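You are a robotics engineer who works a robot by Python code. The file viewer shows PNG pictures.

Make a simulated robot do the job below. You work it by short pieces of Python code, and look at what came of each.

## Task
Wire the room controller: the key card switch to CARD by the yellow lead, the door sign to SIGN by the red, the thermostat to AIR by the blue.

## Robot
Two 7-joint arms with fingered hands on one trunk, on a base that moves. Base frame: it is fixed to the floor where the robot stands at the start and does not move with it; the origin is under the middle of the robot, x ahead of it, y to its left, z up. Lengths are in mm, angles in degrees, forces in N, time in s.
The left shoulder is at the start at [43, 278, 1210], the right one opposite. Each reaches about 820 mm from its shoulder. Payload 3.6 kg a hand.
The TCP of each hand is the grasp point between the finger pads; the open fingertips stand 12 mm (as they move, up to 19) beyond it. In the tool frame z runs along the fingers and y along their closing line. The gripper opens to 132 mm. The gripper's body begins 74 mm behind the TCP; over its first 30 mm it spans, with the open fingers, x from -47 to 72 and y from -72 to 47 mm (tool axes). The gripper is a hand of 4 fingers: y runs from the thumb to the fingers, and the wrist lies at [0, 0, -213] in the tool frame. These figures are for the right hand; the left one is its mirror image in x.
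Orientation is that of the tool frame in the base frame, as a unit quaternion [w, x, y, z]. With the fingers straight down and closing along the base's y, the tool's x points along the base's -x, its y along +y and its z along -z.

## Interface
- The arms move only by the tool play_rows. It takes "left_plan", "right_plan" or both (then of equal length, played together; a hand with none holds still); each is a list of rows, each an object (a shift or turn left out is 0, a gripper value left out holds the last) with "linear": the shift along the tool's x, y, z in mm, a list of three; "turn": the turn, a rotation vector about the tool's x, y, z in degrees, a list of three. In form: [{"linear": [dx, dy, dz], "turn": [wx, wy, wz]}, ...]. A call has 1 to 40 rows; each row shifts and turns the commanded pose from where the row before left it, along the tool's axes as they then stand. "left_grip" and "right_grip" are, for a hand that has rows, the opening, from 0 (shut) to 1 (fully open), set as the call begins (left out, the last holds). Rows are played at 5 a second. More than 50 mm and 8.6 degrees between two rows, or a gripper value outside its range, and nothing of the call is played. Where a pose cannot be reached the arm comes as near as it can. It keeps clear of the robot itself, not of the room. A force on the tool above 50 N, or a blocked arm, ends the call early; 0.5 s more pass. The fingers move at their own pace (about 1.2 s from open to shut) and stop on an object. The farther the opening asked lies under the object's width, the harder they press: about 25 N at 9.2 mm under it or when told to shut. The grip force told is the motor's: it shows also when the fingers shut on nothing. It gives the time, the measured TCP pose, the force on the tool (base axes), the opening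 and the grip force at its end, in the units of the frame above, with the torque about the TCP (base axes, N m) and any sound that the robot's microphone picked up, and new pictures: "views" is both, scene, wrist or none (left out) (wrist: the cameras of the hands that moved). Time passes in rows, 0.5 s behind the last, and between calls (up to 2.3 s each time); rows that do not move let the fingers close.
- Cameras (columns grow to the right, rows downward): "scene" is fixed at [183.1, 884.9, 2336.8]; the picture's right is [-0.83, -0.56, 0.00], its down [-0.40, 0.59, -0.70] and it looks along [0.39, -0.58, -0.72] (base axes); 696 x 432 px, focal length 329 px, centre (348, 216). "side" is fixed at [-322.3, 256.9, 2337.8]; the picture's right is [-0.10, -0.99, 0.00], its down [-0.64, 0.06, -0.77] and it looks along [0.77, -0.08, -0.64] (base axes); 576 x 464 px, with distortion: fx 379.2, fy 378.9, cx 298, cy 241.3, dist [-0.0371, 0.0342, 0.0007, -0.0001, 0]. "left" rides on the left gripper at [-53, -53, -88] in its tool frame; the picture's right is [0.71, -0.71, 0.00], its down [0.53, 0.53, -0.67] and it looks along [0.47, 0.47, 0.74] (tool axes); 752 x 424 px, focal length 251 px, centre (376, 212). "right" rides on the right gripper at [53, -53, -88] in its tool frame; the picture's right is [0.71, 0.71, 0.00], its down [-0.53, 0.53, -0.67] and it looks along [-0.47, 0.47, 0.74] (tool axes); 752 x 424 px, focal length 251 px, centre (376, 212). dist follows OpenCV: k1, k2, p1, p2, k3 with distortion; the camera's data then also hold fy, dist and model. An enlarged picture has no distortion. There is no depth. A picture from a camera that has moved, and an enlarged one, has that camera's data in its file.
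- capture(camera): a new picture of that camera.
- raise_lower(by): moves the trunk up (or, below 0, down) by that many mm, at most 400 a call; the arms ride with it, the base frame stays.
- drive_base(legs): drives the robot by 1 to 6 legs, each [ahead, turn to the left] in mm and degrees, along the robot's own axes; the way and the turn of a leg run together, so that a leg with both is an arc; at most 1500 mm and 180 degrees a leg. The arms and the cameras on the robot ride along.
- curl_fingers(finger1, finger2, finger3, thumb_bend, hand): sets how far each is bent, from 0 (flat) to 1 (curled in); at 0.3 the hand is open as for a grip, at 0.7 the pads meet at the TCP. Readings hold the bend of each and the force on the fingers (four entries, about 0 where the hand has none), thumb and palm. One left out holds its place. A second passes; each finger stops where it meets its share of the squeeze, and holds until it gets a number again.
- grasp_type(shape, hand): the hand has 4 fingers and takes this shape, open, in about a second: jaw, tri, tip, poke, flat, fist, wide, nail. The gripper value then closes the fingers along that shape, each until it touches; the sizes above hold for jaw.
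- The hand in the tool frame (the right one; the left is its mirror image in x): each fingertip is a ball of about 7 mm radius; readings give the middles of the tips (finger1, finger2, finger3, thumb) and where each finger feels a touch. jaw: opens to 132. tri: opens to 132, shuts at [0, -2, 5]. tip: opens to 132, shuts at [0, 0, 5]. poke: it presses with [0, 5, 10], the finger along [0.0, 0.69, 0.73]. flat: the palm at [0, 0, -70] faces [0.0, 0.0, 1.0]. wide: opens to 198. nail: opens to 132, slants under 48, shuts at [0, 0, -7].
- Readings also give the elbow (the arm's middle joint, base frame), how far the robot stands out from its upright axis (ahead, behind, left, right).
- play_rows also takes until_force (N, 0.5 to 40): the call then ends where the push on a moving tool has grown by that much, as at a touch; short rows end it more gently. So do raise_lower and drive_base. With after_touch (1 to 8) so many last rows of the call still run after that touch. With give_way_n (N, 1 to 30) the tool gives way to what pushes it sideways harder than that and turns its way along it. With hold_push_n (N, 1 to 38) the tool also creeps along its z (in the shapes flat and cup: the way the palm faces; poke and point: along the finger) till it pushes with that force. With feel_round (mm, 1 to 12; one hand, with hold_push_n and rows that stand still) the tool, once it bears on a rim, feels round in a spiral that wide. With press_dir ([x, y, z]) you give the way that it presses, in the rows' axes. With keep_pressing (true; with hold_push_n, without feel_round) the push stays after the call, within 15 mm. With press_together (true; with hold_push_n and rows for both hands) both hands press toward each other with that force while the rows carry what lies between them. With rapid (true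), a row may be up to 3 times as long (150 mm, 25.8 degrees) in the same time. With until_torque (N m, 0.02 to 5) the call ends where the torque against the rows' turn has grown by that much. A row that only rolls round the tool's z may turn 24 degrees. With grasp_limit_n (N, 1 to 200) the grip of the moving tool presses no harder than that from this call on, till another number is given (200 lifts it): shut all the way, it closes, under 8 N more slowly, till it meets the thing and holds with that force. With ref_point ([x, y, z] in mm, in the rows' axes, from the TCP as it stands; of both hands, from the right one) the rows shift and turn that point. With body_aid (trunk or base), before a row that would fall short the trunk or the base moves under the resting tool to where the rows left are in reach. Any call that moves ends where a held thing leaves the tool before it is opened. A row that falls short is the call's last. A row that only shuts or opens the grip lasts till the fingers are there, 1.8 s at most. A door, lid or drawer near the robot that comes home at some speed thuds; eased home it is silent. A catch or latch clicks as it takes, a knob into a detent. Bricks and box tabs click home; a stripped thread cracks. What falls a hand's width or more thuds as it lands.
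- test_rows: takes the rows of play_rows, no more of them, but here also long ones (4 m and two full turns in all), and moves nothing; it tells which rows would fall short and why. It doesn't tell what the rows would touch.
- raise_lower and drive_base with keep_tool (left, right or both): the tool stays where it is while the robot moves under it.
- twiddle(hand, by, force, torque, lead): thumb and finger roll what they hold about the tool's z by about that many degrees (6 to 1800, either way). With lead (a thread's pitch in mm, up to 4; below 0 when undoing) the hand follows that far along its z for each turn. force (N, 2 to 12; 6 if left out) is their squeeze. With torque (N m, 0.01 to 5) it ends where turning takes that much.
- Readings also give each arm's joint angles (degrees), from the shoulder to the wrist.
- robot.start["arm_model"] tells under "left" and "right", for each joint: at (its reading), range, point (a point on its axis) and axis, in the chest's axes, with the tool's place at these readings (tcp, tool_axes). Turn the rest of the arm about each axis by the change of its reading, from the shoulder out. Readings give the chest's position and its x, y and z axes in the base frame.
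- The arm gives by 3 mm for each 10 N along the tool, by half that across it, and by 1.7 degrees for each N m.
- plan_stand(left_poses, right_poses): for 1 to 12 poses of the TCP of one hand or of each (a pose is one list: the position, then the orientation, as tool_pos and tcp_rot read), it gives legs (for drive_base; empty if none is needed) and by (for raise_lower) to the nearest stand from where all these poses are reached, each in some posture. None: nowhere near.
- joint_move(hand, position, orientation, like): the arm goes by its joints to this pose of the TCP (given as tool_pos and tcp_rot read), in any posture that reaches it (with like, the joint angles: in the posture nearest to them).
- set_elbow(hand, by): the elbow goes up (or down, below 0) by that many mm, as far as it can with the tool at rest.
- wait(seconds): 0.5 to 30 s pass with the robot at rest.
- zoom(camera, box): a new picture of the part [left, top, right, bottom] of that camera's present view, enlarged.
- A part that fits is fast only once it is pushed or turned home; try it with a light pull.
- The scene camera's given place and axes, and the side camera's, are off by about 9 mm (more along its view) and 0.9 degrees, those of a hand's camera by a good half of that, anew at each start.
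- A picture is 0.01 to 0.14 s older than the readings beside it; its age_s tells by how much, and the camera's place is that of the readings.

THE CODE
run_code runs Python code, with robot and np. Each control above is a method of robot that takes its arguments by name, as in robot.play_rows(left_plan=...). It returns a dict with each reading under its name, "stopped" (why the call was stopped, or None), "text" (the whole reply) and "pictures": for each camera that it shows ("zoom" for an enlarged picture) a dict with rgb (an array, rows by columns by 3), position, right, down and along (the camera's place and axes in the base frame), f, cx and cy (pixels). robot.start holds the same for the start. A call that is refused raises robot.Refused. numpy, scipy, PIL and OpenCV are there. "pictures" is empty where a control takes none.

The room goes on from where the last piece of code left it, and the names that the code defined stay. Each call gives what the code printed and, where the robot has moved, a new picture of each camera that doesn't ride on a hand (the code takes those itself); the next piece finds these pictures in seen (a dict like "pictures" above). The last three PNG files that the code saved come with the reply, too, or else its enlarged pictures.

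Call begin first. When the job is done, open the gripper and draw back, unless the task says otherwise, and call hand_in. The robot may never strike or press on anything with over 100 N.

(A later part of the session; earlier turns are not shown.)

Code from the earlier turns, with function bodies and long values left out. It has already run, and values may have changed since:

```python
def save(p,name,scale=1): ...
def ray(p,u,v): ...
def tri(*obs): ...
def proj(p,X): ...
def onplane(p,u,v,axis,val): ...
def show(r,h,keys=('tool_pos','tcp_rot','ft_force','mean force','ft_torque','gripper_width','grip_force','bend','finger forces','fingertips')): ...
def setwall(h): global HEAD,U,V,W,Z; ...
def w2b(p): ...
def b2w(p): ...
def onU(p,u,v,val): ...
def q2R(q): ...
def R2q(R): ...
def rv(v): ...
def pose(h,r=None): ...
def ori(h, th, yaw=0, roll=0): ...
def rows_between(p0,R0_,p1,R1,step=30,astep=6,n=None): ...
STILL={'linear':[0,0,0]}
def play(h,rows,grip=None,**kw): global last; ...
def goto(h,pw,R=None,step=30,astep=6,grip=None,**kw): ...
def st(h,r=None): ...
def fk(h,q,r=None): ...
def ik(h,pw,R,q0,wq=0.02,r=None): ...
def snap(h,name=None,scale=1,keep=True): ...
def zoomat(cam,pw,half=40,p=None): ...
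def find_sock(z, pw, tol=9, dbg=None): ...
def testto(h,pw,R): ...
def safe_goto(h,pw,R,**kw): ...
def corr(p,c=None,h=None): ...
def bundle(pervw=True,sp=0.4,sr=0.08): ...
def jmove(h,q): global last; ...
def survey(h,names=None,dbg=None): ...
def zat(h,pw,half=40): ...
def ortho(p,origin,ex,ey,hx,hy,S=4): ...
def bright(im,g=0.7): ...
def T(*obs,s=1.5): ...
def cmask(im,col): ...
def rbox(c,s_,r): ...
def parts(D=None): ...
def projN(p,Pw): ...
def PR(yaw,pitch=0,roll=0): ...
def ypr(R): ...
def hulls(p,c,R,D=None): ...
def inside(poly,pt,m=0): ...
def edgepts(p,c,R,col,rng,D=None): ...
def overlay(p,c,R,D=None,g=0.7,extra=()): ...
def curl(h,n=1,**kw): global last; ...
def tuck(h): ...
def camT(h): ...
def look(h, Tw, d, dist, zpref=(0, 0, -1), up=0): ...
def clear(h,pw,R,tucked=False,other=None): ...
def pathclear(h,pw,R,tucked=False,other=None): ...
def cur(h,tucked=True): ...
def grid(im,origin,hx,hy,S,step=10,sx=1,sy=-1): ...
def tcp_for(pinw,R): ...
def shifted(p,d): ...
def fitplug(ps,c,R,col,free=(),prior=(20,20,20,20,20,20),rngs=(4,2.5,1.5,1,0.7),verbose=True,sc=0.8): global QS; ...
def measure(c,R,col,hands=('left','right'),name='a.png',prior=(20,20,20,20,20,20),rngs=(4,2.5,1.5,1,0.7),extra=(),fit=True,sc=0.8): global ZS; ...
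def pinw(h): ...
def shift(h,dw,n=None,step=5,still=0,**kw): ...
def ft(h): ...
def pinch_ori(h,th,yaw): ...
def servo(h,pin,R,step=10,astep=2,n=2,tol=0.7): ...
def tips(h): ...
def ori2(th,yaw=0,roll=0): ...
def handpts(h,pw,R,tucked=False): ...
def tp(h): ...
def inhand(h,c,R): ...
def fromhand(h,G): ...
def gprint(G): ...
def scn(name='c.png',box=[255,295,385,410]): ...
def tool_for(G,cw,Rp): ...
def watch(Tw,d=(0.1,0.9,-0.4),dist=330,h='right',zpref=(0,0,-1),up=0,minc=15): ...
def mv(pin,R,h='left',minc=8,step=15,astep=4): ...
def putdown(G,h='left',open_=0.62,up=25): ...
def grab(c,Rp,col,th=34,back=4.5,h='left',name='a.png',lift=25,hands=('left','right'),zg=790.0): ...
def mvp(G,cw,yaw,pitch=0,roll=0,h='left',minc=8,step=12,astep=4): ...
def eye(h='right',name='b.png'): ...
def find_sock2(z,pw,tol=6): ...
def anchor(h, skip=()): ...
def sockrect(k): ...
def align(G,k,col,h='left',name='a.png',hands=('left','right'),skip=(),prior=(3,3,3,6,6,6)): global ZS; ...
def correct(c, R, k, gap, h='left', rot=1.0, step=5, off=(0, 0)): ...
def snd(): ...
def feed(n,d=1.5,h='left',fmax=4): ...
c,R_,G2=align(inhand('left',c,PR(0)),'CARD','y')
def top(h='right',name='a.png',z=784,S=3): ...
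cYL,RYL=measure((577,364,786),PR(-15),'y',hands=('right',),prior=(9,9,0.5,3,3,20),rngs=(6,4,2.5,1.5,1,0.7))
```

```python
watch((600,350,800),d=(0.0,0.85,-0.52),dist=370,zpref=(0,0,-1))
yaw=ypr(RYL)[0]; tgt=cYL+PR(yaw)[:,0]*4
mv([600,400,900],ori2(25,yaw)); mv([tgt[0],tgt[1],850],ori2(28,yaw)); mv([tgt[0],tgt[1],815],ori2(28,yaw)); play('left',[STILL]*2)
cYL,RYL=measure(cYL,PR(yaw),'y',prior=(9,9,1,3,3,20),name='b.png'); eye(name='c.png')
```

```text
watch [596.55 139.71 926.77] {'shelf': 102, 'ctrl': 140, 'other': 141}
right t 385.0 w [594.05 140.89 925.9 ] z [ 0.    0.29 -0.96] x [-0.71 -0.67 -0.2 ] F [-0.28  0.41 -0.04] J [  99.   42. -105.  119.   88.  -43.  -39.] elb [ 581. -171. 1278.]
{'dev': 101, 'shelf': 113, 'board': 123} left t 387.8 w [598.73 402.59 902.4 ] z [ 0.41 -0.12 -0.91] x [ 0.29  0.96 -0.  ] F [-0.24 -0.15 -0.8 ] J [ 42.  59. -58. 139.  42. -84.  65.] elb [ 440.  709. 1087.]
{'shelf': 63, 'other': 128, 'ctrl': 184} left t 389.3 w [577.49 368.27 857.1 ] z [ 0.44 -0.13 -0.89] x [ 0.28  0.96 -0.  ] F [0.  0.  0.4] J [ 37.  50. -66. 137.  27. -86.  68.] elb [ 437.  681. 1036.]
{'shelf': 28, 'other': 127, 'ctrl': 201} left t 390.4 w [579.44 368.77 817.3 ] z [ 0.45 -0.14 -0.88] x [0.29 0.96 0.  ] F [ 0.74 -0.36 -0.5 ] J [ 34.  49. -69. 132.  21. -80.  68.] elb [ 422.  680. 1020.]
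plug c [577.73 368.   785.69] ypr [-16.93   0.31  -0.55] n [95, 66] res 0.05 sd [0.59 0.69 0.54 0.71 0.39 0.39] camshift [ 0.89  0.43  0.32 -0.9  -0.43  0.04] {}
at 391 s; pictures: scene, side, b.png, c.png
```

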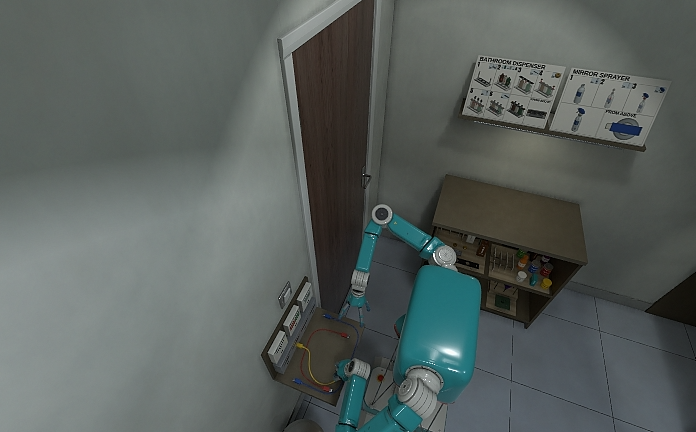

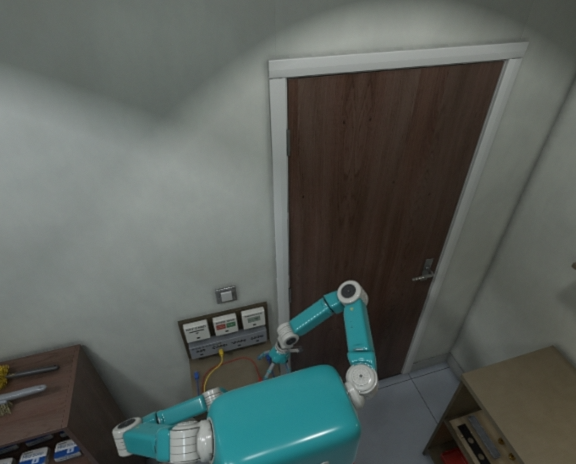

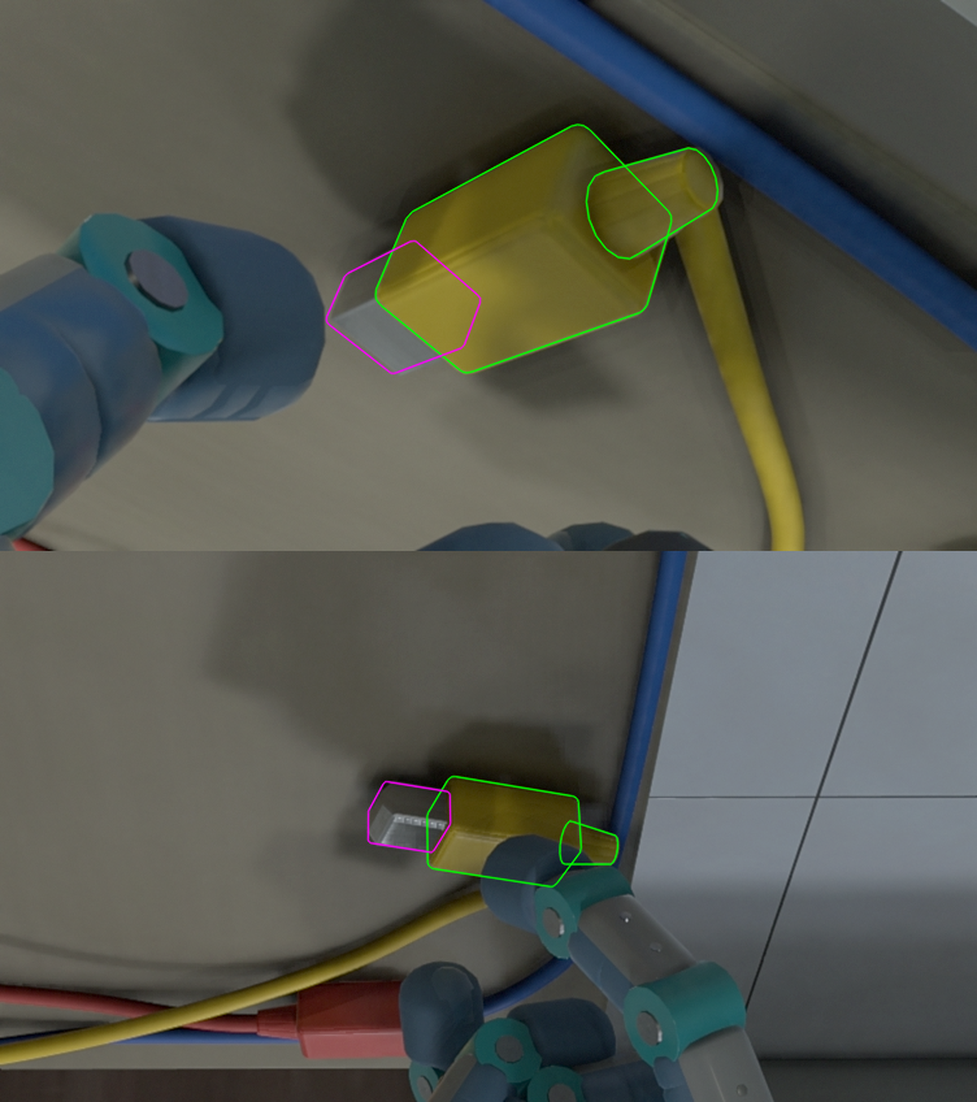

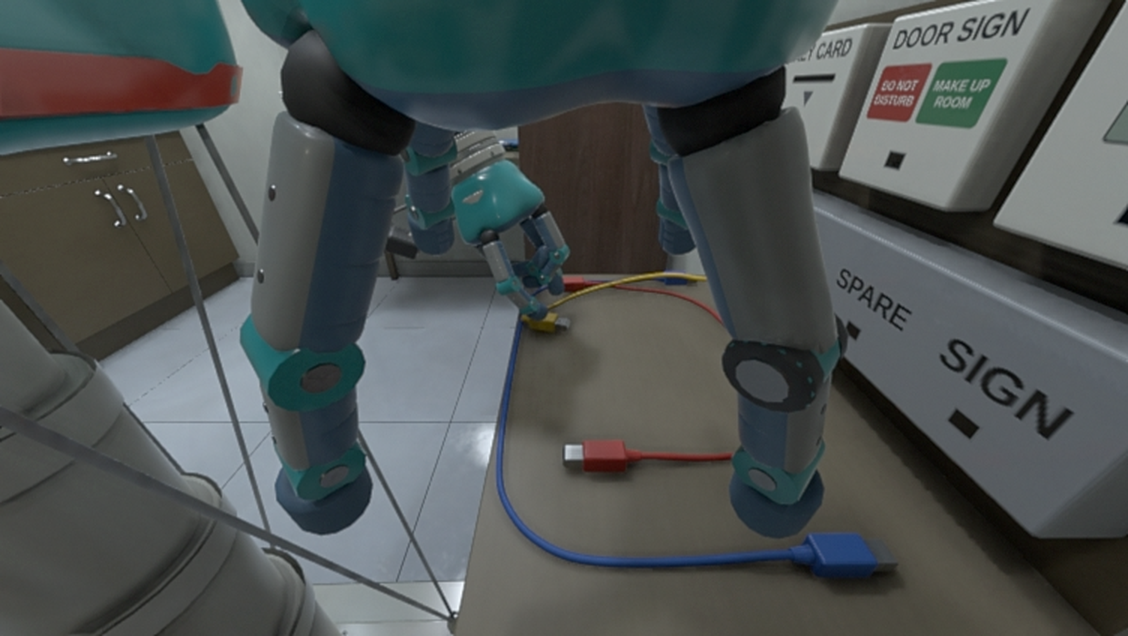

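```python
G=grab(cYL,RYL,'y',th=28,back=-4,lift=20)
mvp(G,(590,345,815),-45); eye(name='b.png'); scn()
```

```text
pin [582.1  365.64 800.9 ] want [581.56 366.83 801.  ]
est [581.51 366.78 789.68] pin [581.91 367.24 787.79] F [-0.03  0.29 -0.1 ] f1 [-18.0, 0.0, 5.1] f3 [18.0, 0.0, 5.2] ff [0.0, 0.1, 0.0, 0.1, 0.1, 0.0] None
pin [581.91 367.24 787.79] F [ 0.3  -0.12 -0.15] f1 [-16.7, -0.2, 4.9] f3 [17.5, -0.2, 5.2] ff [0.1, 0.0, 0.0, 0.1, 0.1, 0.1] None
pin [581.96 367.44 787.69] F [-0.09  0.17  0.36] f1 [-13.1, -0.3, 4.4] f3 [13.0, -0.3, 5.4] ff [2.1, 0.0, 2.1, 0.1, 0.0, 0.1] [[-8.2, -0.9, 5.0], None, [8.0, -0.3, 5.2], None]
pin [581.91 367.24 787.79] F [-0.18 -0.22 -0.14] f1 [-12.9, -0.5, 3.9] f3 [11.9, 0.6, 4.1] ff [7.4, 0.0, 7.4, 0.1, 0.0, 0.0] [[-8.5, -0.2, 3.4], None, [7.6, -0.2, 4.1], None]
pin [580.43 367.46 808.99] F [ 0.21 -0.17 -0.15] f1 [-12.9, -0.5, 3.9] f3 [11.9, 0.6, 4.1] ff [7.5, 0.0, 7.4, 0.0, 0.0, 0.0] [[-8.1, 0.2, 4.2], None, [7.8, 0.2, 4.5], None]
plug c [577.27 369.24 807.29] ypr [-13.78   0.21   1.56] n [53, 21] res 0.06 sd [0.61 0.74 0.64 0.99 0.56 0.77] camshift [ 0.29  0.11  0.27 -0.37 -0.19 -0.3 ] {}
in hand [ 0.78 -3.92  4.84] tilt 27.9 yaw 3.3 roll 1.4
{'shelf': 22, 'other': 129, 'ctrl': 173} left t 406.6 w [590.26 344.27 820.9 ] z [ 0.3  -0.36 -0.88] x [ 0.74  0.67 -0.03] F [ 0.23 -0.36 -0.1 ] J [ 44.  55. -74. 126.  39. -57.  38.] elb [ 453.  694. 1072.]
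at 407 s; pictures: scene, side, a.png, b.png, c.png
```

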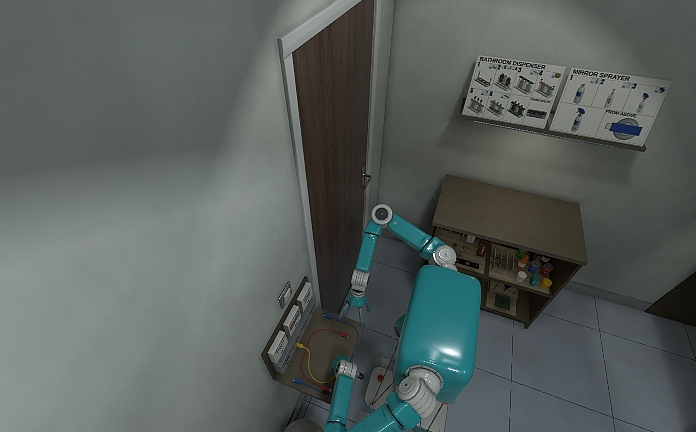

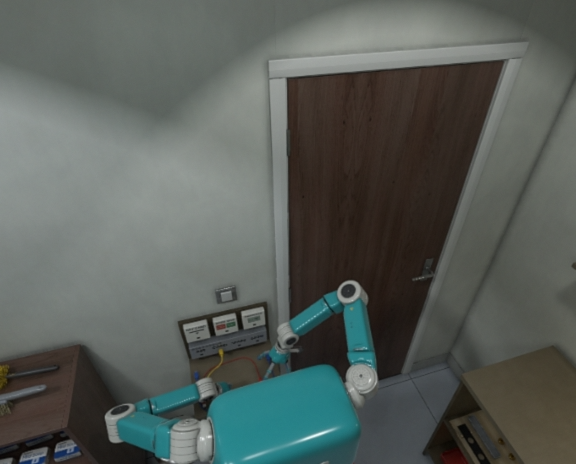

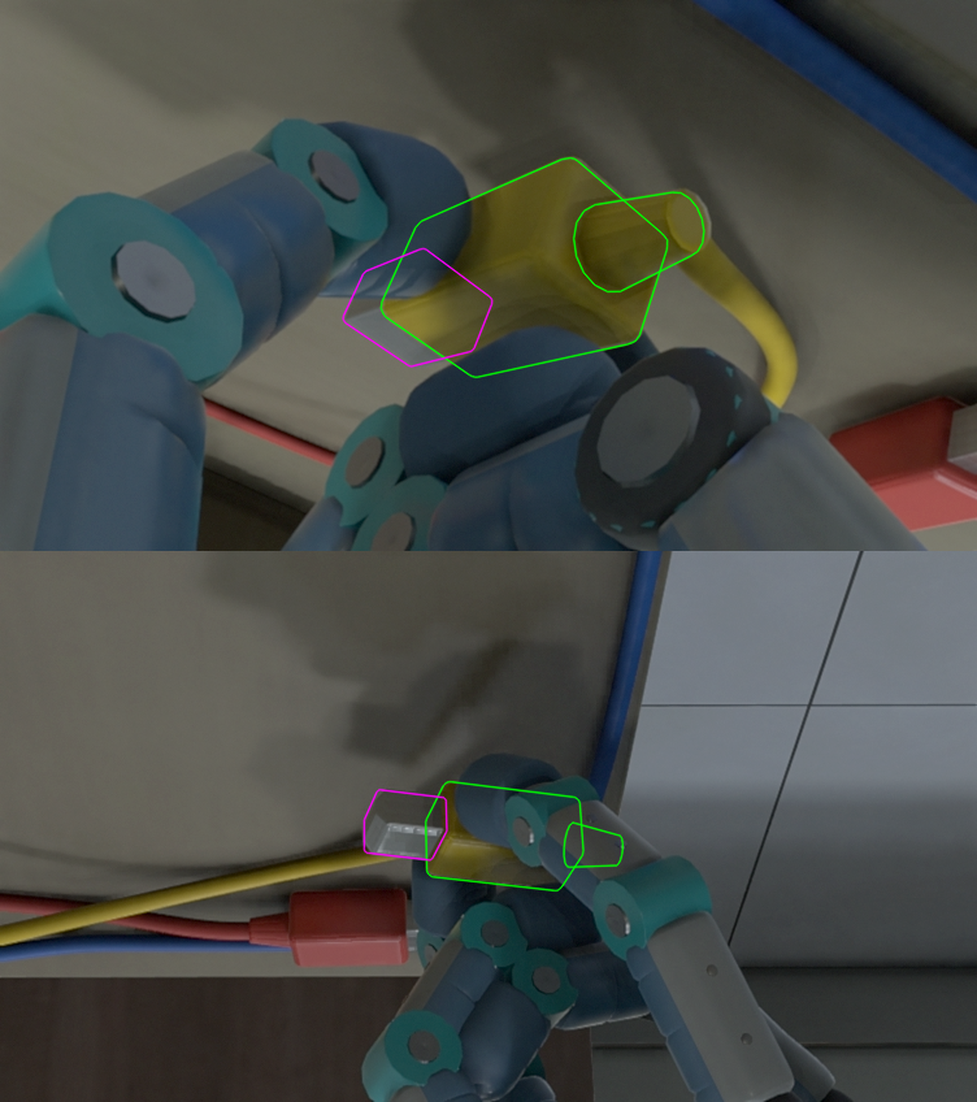

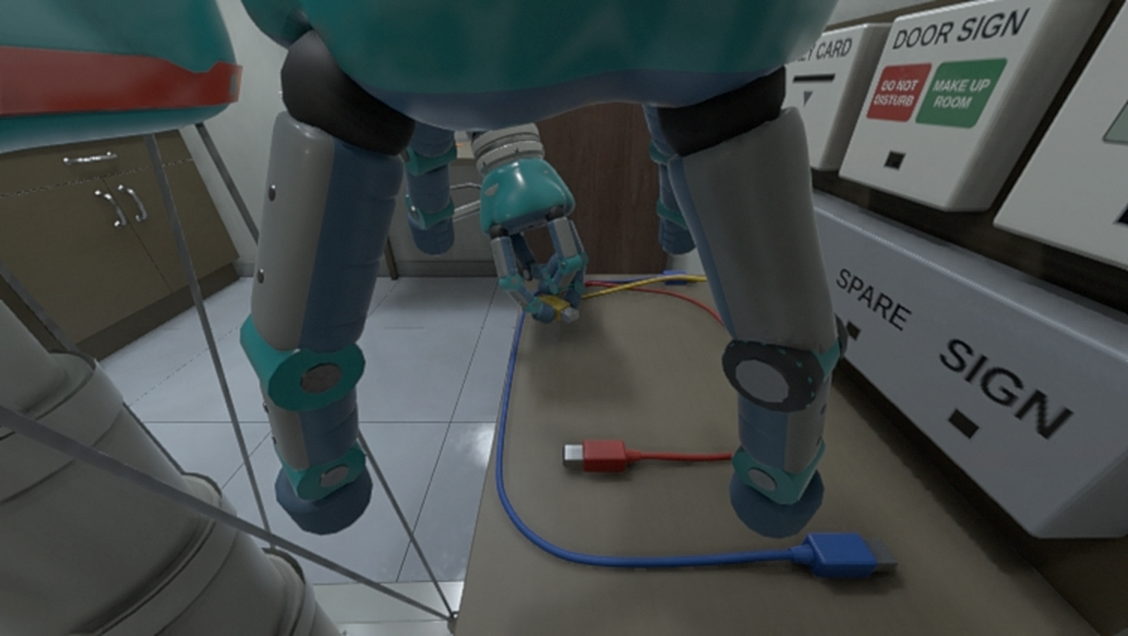

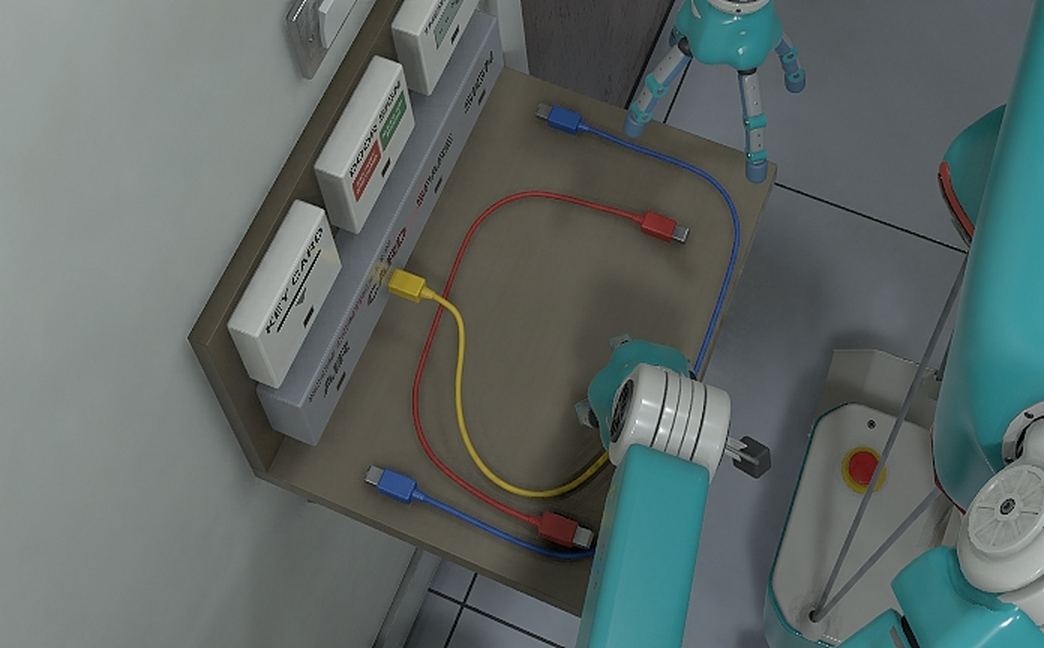

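```python
watch((660,280,800),d=(0.05,0.85,-0.52),dist=400,zpref=(0,0,-1))
mvp(G,(610,295,815),-65); mvp(G,(650,262,810),-55); scn('a.png')
c,R_=putdown(G,up=50); mv((690,420,930),ori2(25,0))
scn(); eye()
```

```text
watch [642.7   44.62 942.25] {'ctrl': 111, 'dev': 111, 'shelf': 120}
right t 408.4 w [641.91  43.75 941.9 ] z [ 0.02  0.29 -0.96] x [-0.75 -0.63 -0.2 ] F [ 0.26  0.14 -0.1 ] J [  96.   60. -106.  117.   98.  -44.  -61.] elb [ 542. -256. 1286.]
{'shelf': 29, 'ctrl': 141, 'dev': 170} left t 410.1 w [611.93 291.58 821.5 ] z [ 0.15 -0.44 -0.88] x [ 0.93  0.37 -0.03] F [ 0.29 -0.57 -0.4 ] J [ 55.  48. -80. 115.  56. -50.  13.] elb [ 497.  653. 1090.]
{'shelf': 24, 'ctrl': 106, 'dev': 138} left t 411.5 w [649.34 260.89 815.1 ] z [ 0.23 -0.4  -0.89] x [ 0.85  0.53 -0.02] F [ 0.18  0.37 -0.6 ] J [ 56.  40. -78. 108.  51. -53.  24.] elb [ 514.  615. 1071.]
STOPPED stopped in row 8 (left hand): the force on the tool changed by as much as was asked; the commanded pose now lies on the row's line, as far along as the tool got
pin [649.43 258.67 787.58] F [-0.21  0.45  2.5 ] f1 [-11.7, -0.2, 4.2] f3 [11.9, 0.6, 4.1] ff [9.7, 0.0, 8.8, 0.0, 0.0, 0.0] [[-9.1, -0.7, 4.9], None, [7.6, -0.4, 3.7], None]
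pin [650.43 260.93 789.48] F [0.16 0.36 1.35] f1 [-20.0, 0.6, 5.3] f3 [17.8, 0.1, 6.0] ff [0.1, 0.1, 3.7, 0.0, 0.0, 0.0] [None, None, [15.9, -3.9, 13.5], None]
{'shelf': 50, 'dev': 102, 'ctrl': 106} left t 422.9 w [687.58 419.29 935.3 ] z [ 0.43  0.   -0.9 ] x [-0.01  1.   -0.  ] F [ 0.33 -0.38 -0.6 ] J [ 56.  57. -60. 123.  51. -85.  74.] elb [ 487.  686. 1130.]
at 423 s; pictures: scene, side, a.png, c.png, b.png
```

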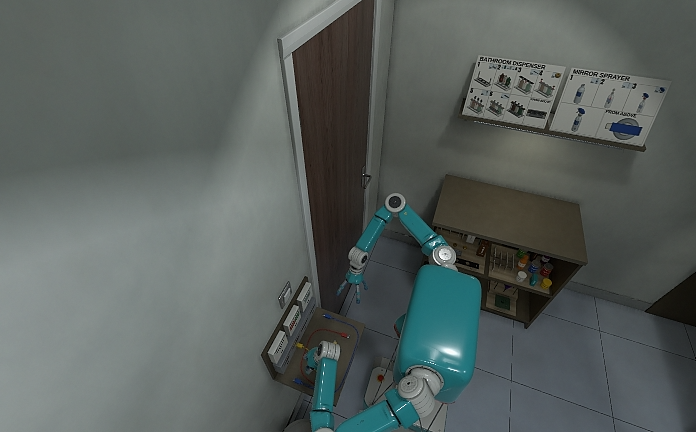

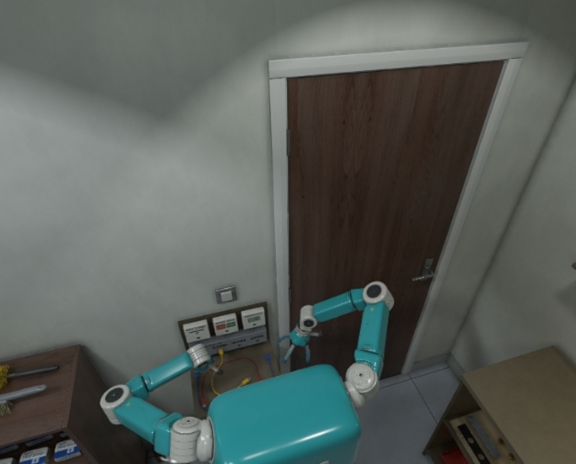

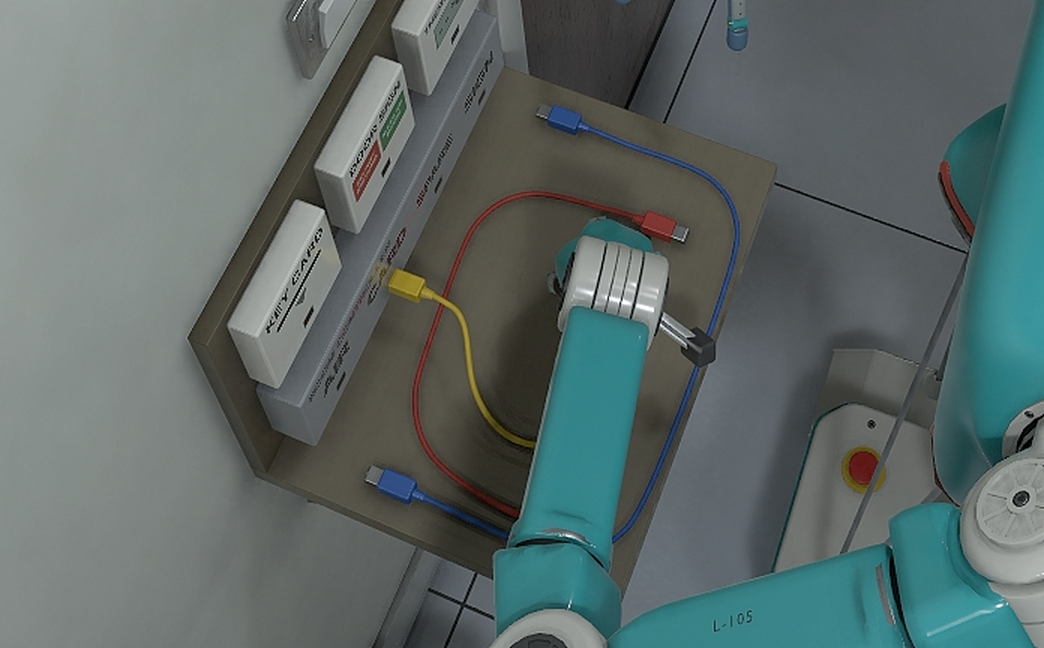

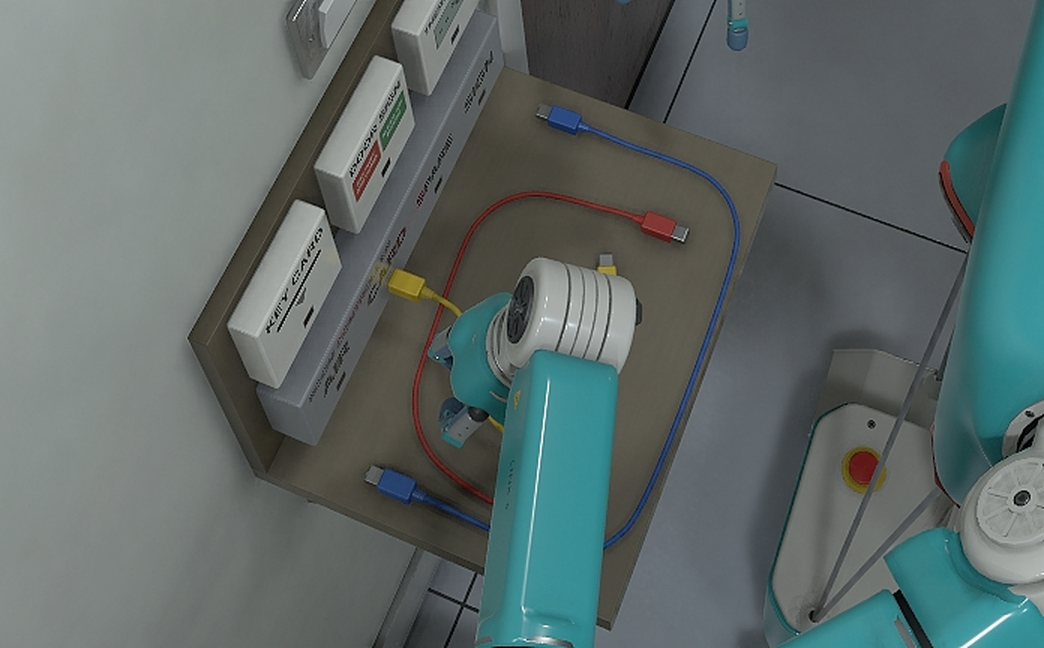

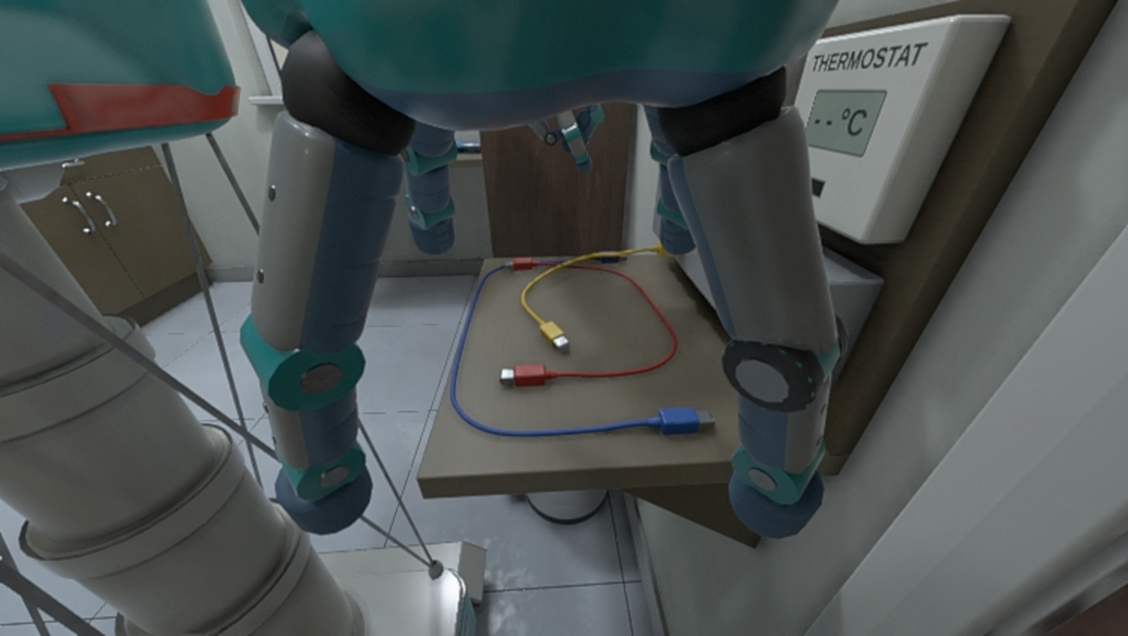

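```python
watch((750,450,810),d=(0.25,0.8,-0.55),dist=340)
cB,RB=measure((742,466,786),PR(0),'b',hands=('right',),prior=(9,9,0.3,1,1,20),rngs=(6,4,2.5,1.5,1,0.7))
yaw=ypr(RB)[0]; tgt=cB-PR(yaw)[:,0]*5.5
mv([720,465,900],ori2(36,yaw)); mv([tgt[0],tgt[1],850],ori2(36,yaw)); eye(name='c.png')
cB,RB=measure(cB,RB,'b',prior=(9,9,1,3,3,20),name='b.png')
```

```text
watch [692.69 278.18 926.91] {'other': 23, 'ctrl': 47, 'dev': 48}
right t 426.0 w [693.25 276.87 927.  ] z [ 0.07  0.24 -0.97] x [-0.88 -0.44 -0.18] F [-0.39 -0.15 -0.35] J [ 99.  16. -99.  78. 102. -52. -38.] elb [ 597.  -30. 1244.]
plug c [738.4  467.05 785.93] ypr [-0.37  0.32  0.85] n [106] res 0.08 sd [0.83 1.09 0.29 0.8  0.66 0.9 ] camshift [ 0.03 -0.01  0.51] {}
{'other': 23, 'ctrl': 73, 'dev': 82} left t 428.1 w [715.5  466.71 904.  ] z [ 0.59 -0.01 -0.81] x [ 0.01  1.   -0.  ] F [ 0.77 -1.19 -0.2 ] J [ 48.  63. -63. 122.  35. -71.  73.] elb [ 449.  717. 1121.]
{'other': 46, 'ctrl': 55, 'shelf': 63} left t 429.3 w [728.69 467.16 854.9 ] z [ 0.59 -0.   -0.81] x [ 0.  1. -0.] F [ 1.13 -0.45 -0.6 ] J [ 45.  58. -65. 114.  30. -66.  72.] elb [ 450.  704. 1089.]
plug c [738.39 468.82 784.86] ypr [ 0.09 -0.64  0.2 ] n [102, 110] res 0.05 sd [0.59 0.65 0.53 0.63 0.36 0.31] camshift [ 0.33 -0.44  0.21 -0.33  0.42  0.47] {}
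at 429 s; pictures: scene, side, a.png, c.png, b.png
```

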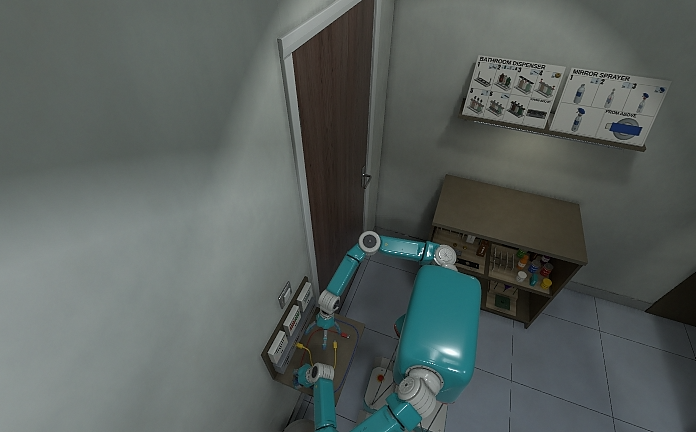

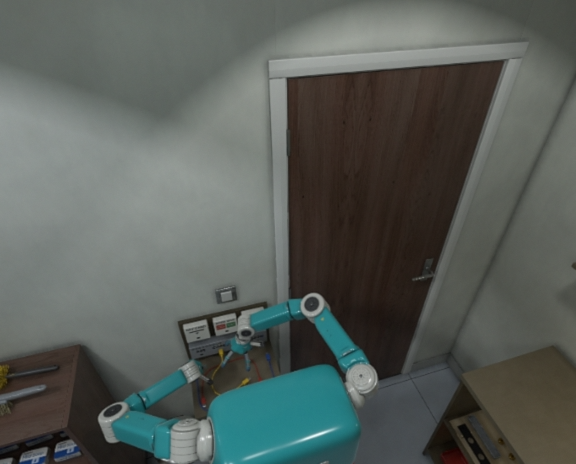

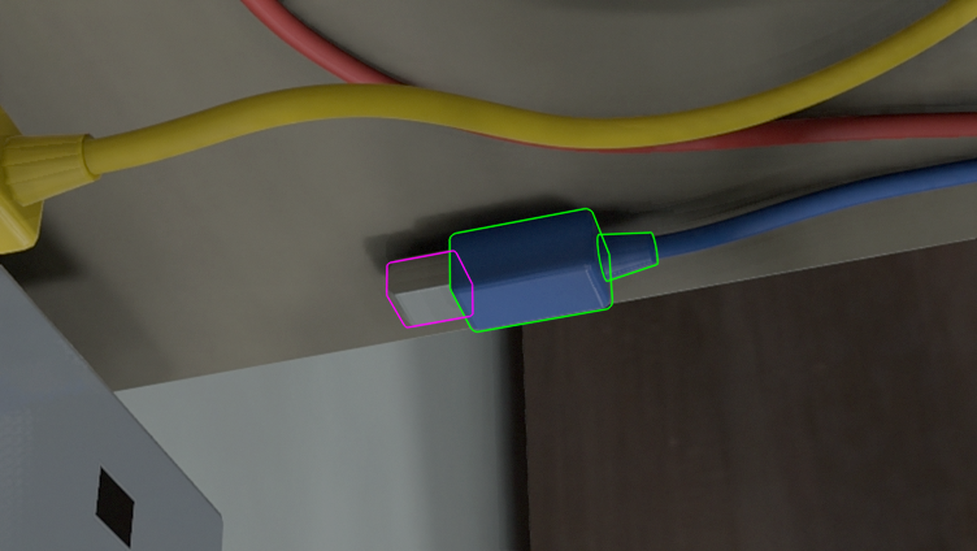

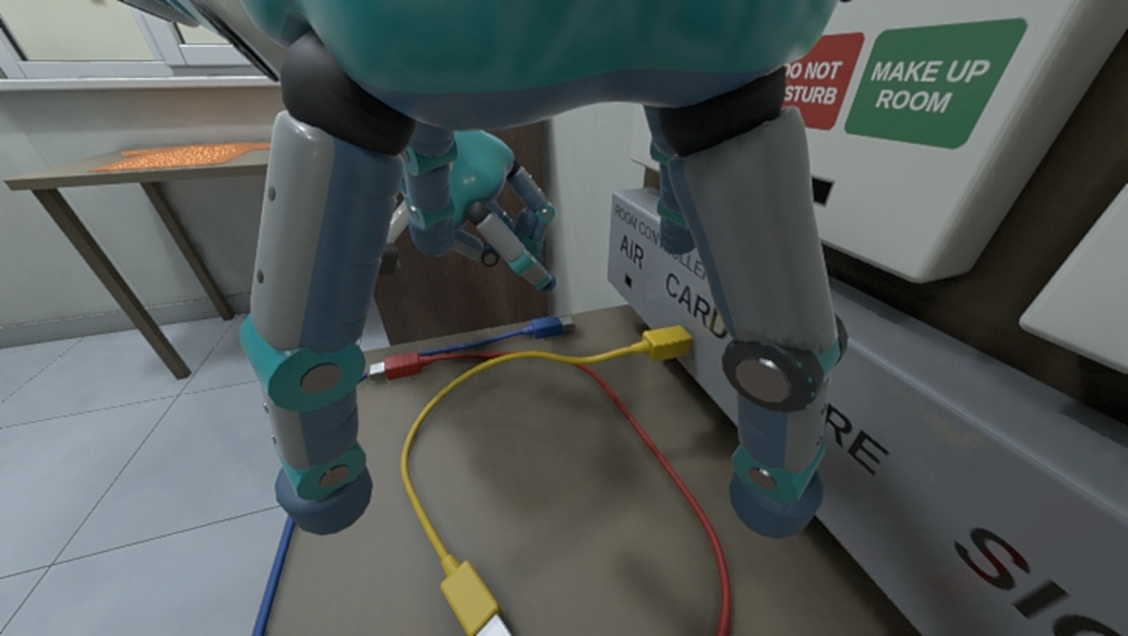

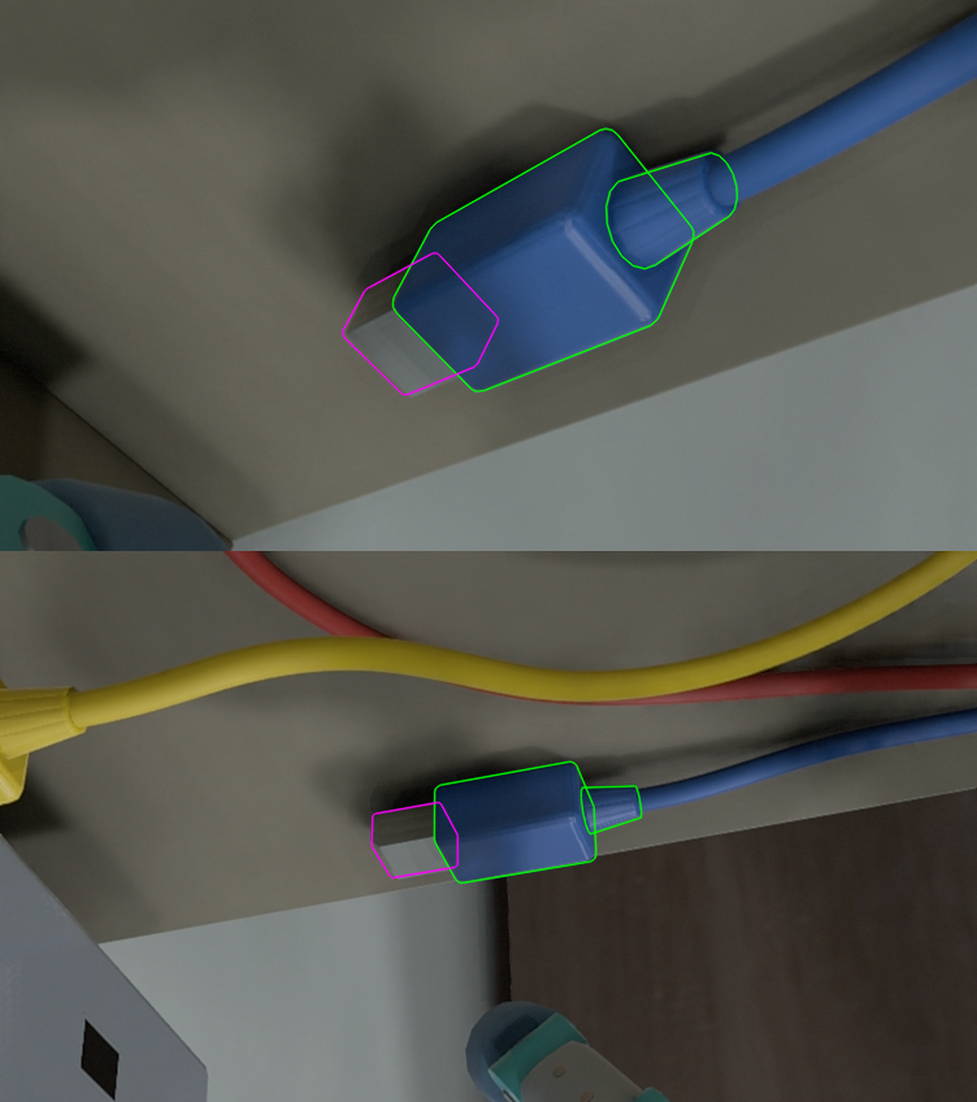

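```python
mv([732.9,468.3,815],ori2(36,0)); play('left',[STILL]*2)
cB,RB=measure(cB,RB,'b',prior=(9,9,1,3,3,20),name='b.png')
G=grab(cB,RB,'b',th=36,back=5.5,zg=789.8)
```

```text
{'shelf': 28, 'other': 50, 'ctrl': 55} left t 430.4 w [731.42 467.5  819.8 ] z [ 0.59  0.   -0.81] x [0. 1. 0.] F [-0.29  0.06  0.8 ] J [ 42.  55. -66. 109.  25. -63.  73.] elb [ 443.  695. 1068.]
plug c [739.08 469.94 784.24] ypr [-0.17  0.25 -0.64] n [84, 81] res 0.05 sd [0.6  0.67 0.54 0.73 0.38 0.4 ] camshift [ 0.08 -0.19 -0.62 -0.09  0.18  1.01] {}
pin [734.26 470.8  801.47] want [733.58 469.95 801.  ]
est [733.3  469.6  789.81] pin [732.25 468.57 789.87] F [-0.02 -0.25  0.2 ] f1 [-17.8, 0.4, 4.6] f3 [17.3, -0.3, 5.3] ff [0.1, 0.0, 0.1, 0.0, 0.0, 0.0] None
pin [732.23 468.47 789.97] F [ 0.01 -0.    0.09] f1 [-17.0, 0.2, 5.3] f3 [15.9, 0.4, 5.0] ff [0.0, 0.0, 0.0, 0.1, 0.1, 0.0] None
pin [732.72 468.36 789.67] F [-0.05 -0.07  0.04] f1 [-12.7, 0.6, 6.2] f3 [13.6, -0.1, 6.3] ff [1.8, 0.1, 3.0, 0.2, 0.0, 0.0] [[-7.5, -0.4, 6.1], None, [11.2, -2.0, 8.6], None]
pin [733.42 470.67 789.27] F [0.1  0.32 0.45] f1 [-13.0, -0.7, 4.6] f3 [12.0, 0.3, 4.6] ff [7.6, 0.0, 7.6, 0.1, 0.0, 0.0] [[-8.6, 0.0, 4.4], None, [6.8, 0.1, 5.4], None]
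pin [734.98 468.9  814.57] F [ 0.01 -0.28 -0.49] f1 [-13.0, -0.7, 4.6] f3 [12.0, 0.3, 4.6] ff [7.6, 0.0, 7.6, 0.1, 0.1, 0.0] [[-8.3, -0.8, 3.1], None, [6.8, 0.3, 4.6], None]
plug c [739.19 468.75 811.1 ] ypr [-2.91  1.61 -2.66] n [48, 46] res 0.07 sd [0.68 0.78 0.66 0.74 0.45 0.67] camshift [-0.3  -0.45 -0.99  0.4   0.4   0.88] {}
in hand [-0.15  1.35 10.29] tilt 34.7 yaw -2.7 roll -2.9
at 446 s; pictures: scene, side, b.png, a.png
```

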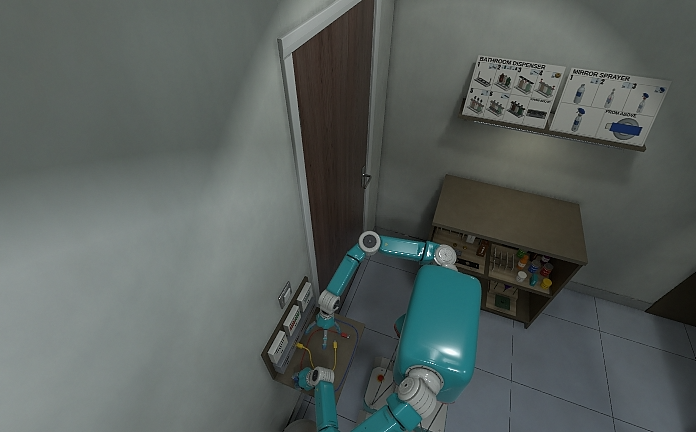

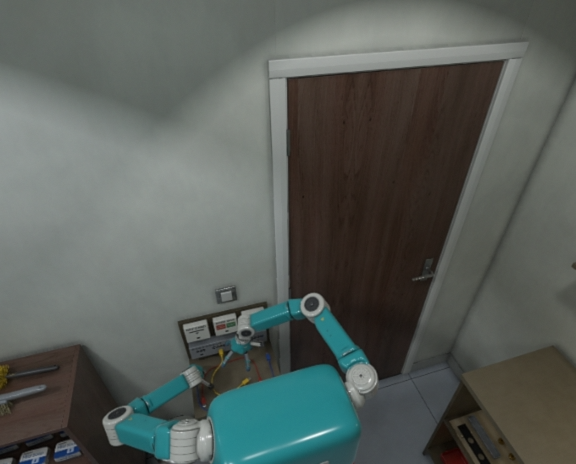

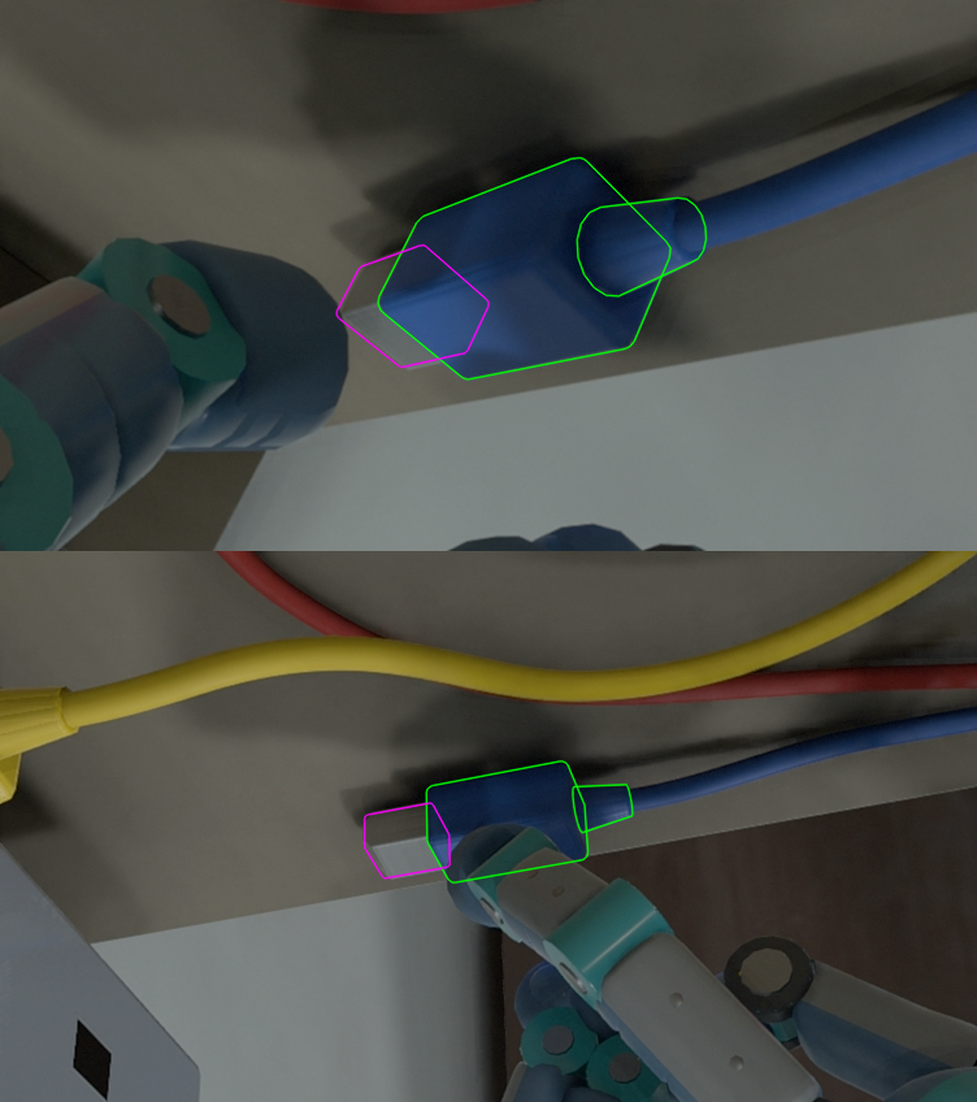

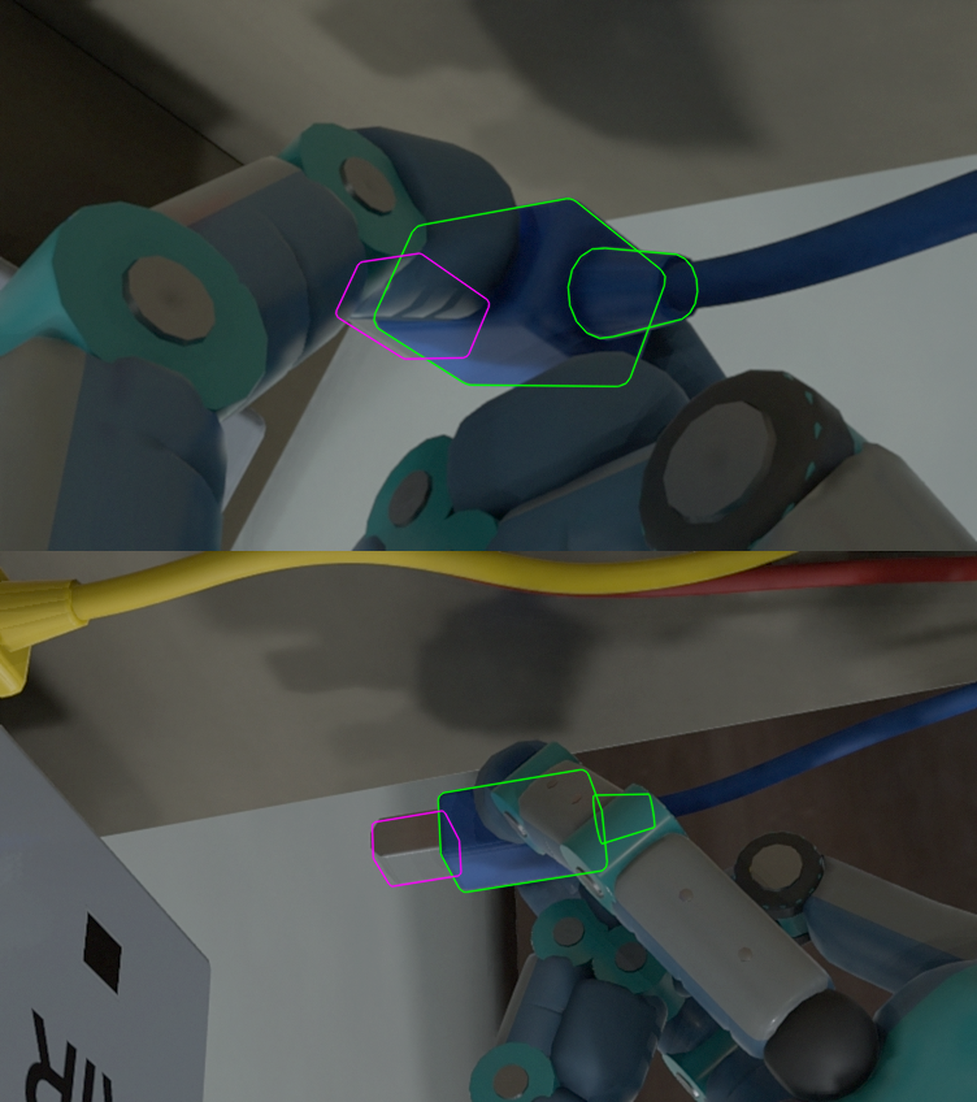

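```python
watch((770,430,846),d=(0.3,0.86,-0.40),dist=360)
mvp(G,(738,468,846),0,step=8); mvp(G,(745,430,846),0,step=8); play('left',[STILL]*2)
c,R_,G=align(G,'AIR','b'); eye(); scn()
```

```text
watch [695.5  226.9  939.24] {'dev': 45, 'ctrl': 46, 'board': 68}
right t 447.0 w [695.32 227.24 938.5 ] z [ 0.14  0.39 -0.91] x [-0.88 -0.37 -0.29] F [ 0.3   0.04 -0.46] J [  98.   30. -102.   95.   93.  -38.  -30.] elb [ 596. -103. 1264.]
{'shelf': 27, 'ctrl': 53, 'dev': 71} left t 448.4 w [731.44 467.6  854.1 ] z [ 0.56  0.08 -0.82] x [-0.06  1.    0.06] F [ 0.04  0.2  -0.1 ] J [ 47.  56. -66. 113.  30. -72.  74.] elb [ 459.  693. 1087.]
{'ctrl': 46, 'shelf': 62, 'other': 64} left t 449.8 w [737.34 430.14 852.4 ] z [ 0.57  0.06 -0.82] x [-0.04  1.    0.05] F [ 0.65  0.17 -0.4 ] J [ 48.  50. -66. 110.  29. -75.  75.] elb [ 480.  670. 1076.]
 anchor left [] [0. 0. 0. 0. 0. 0.] res None
 anchor right ['SIGN', 'SPARE', 'AIR', 'KEY', 'THERMO'] [-0.83  0.25  0.41 -0.03  0.02 -0.  ] res 0.06
plug c [745.25 431.11 845.02] ypr [ 0.24  0.41 -1.54] n [46, 59] res 0.07 sd [0.33 0.81 0.42 0.65 0.37 0.7 ] camshift [-0.74  1.16 -0.39  0.03 -0.06  0.02] {}
 tip - socket [-28.17   1.16  -0.53] ypr [ 0.24  0.41 -1.54]
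in hand [ 0.4   2.11 10.81] tilt 34.2 yaw -2.4 roll -4.0
at 450 s; pictures: scene, side, a.png, b.png, c.png
```

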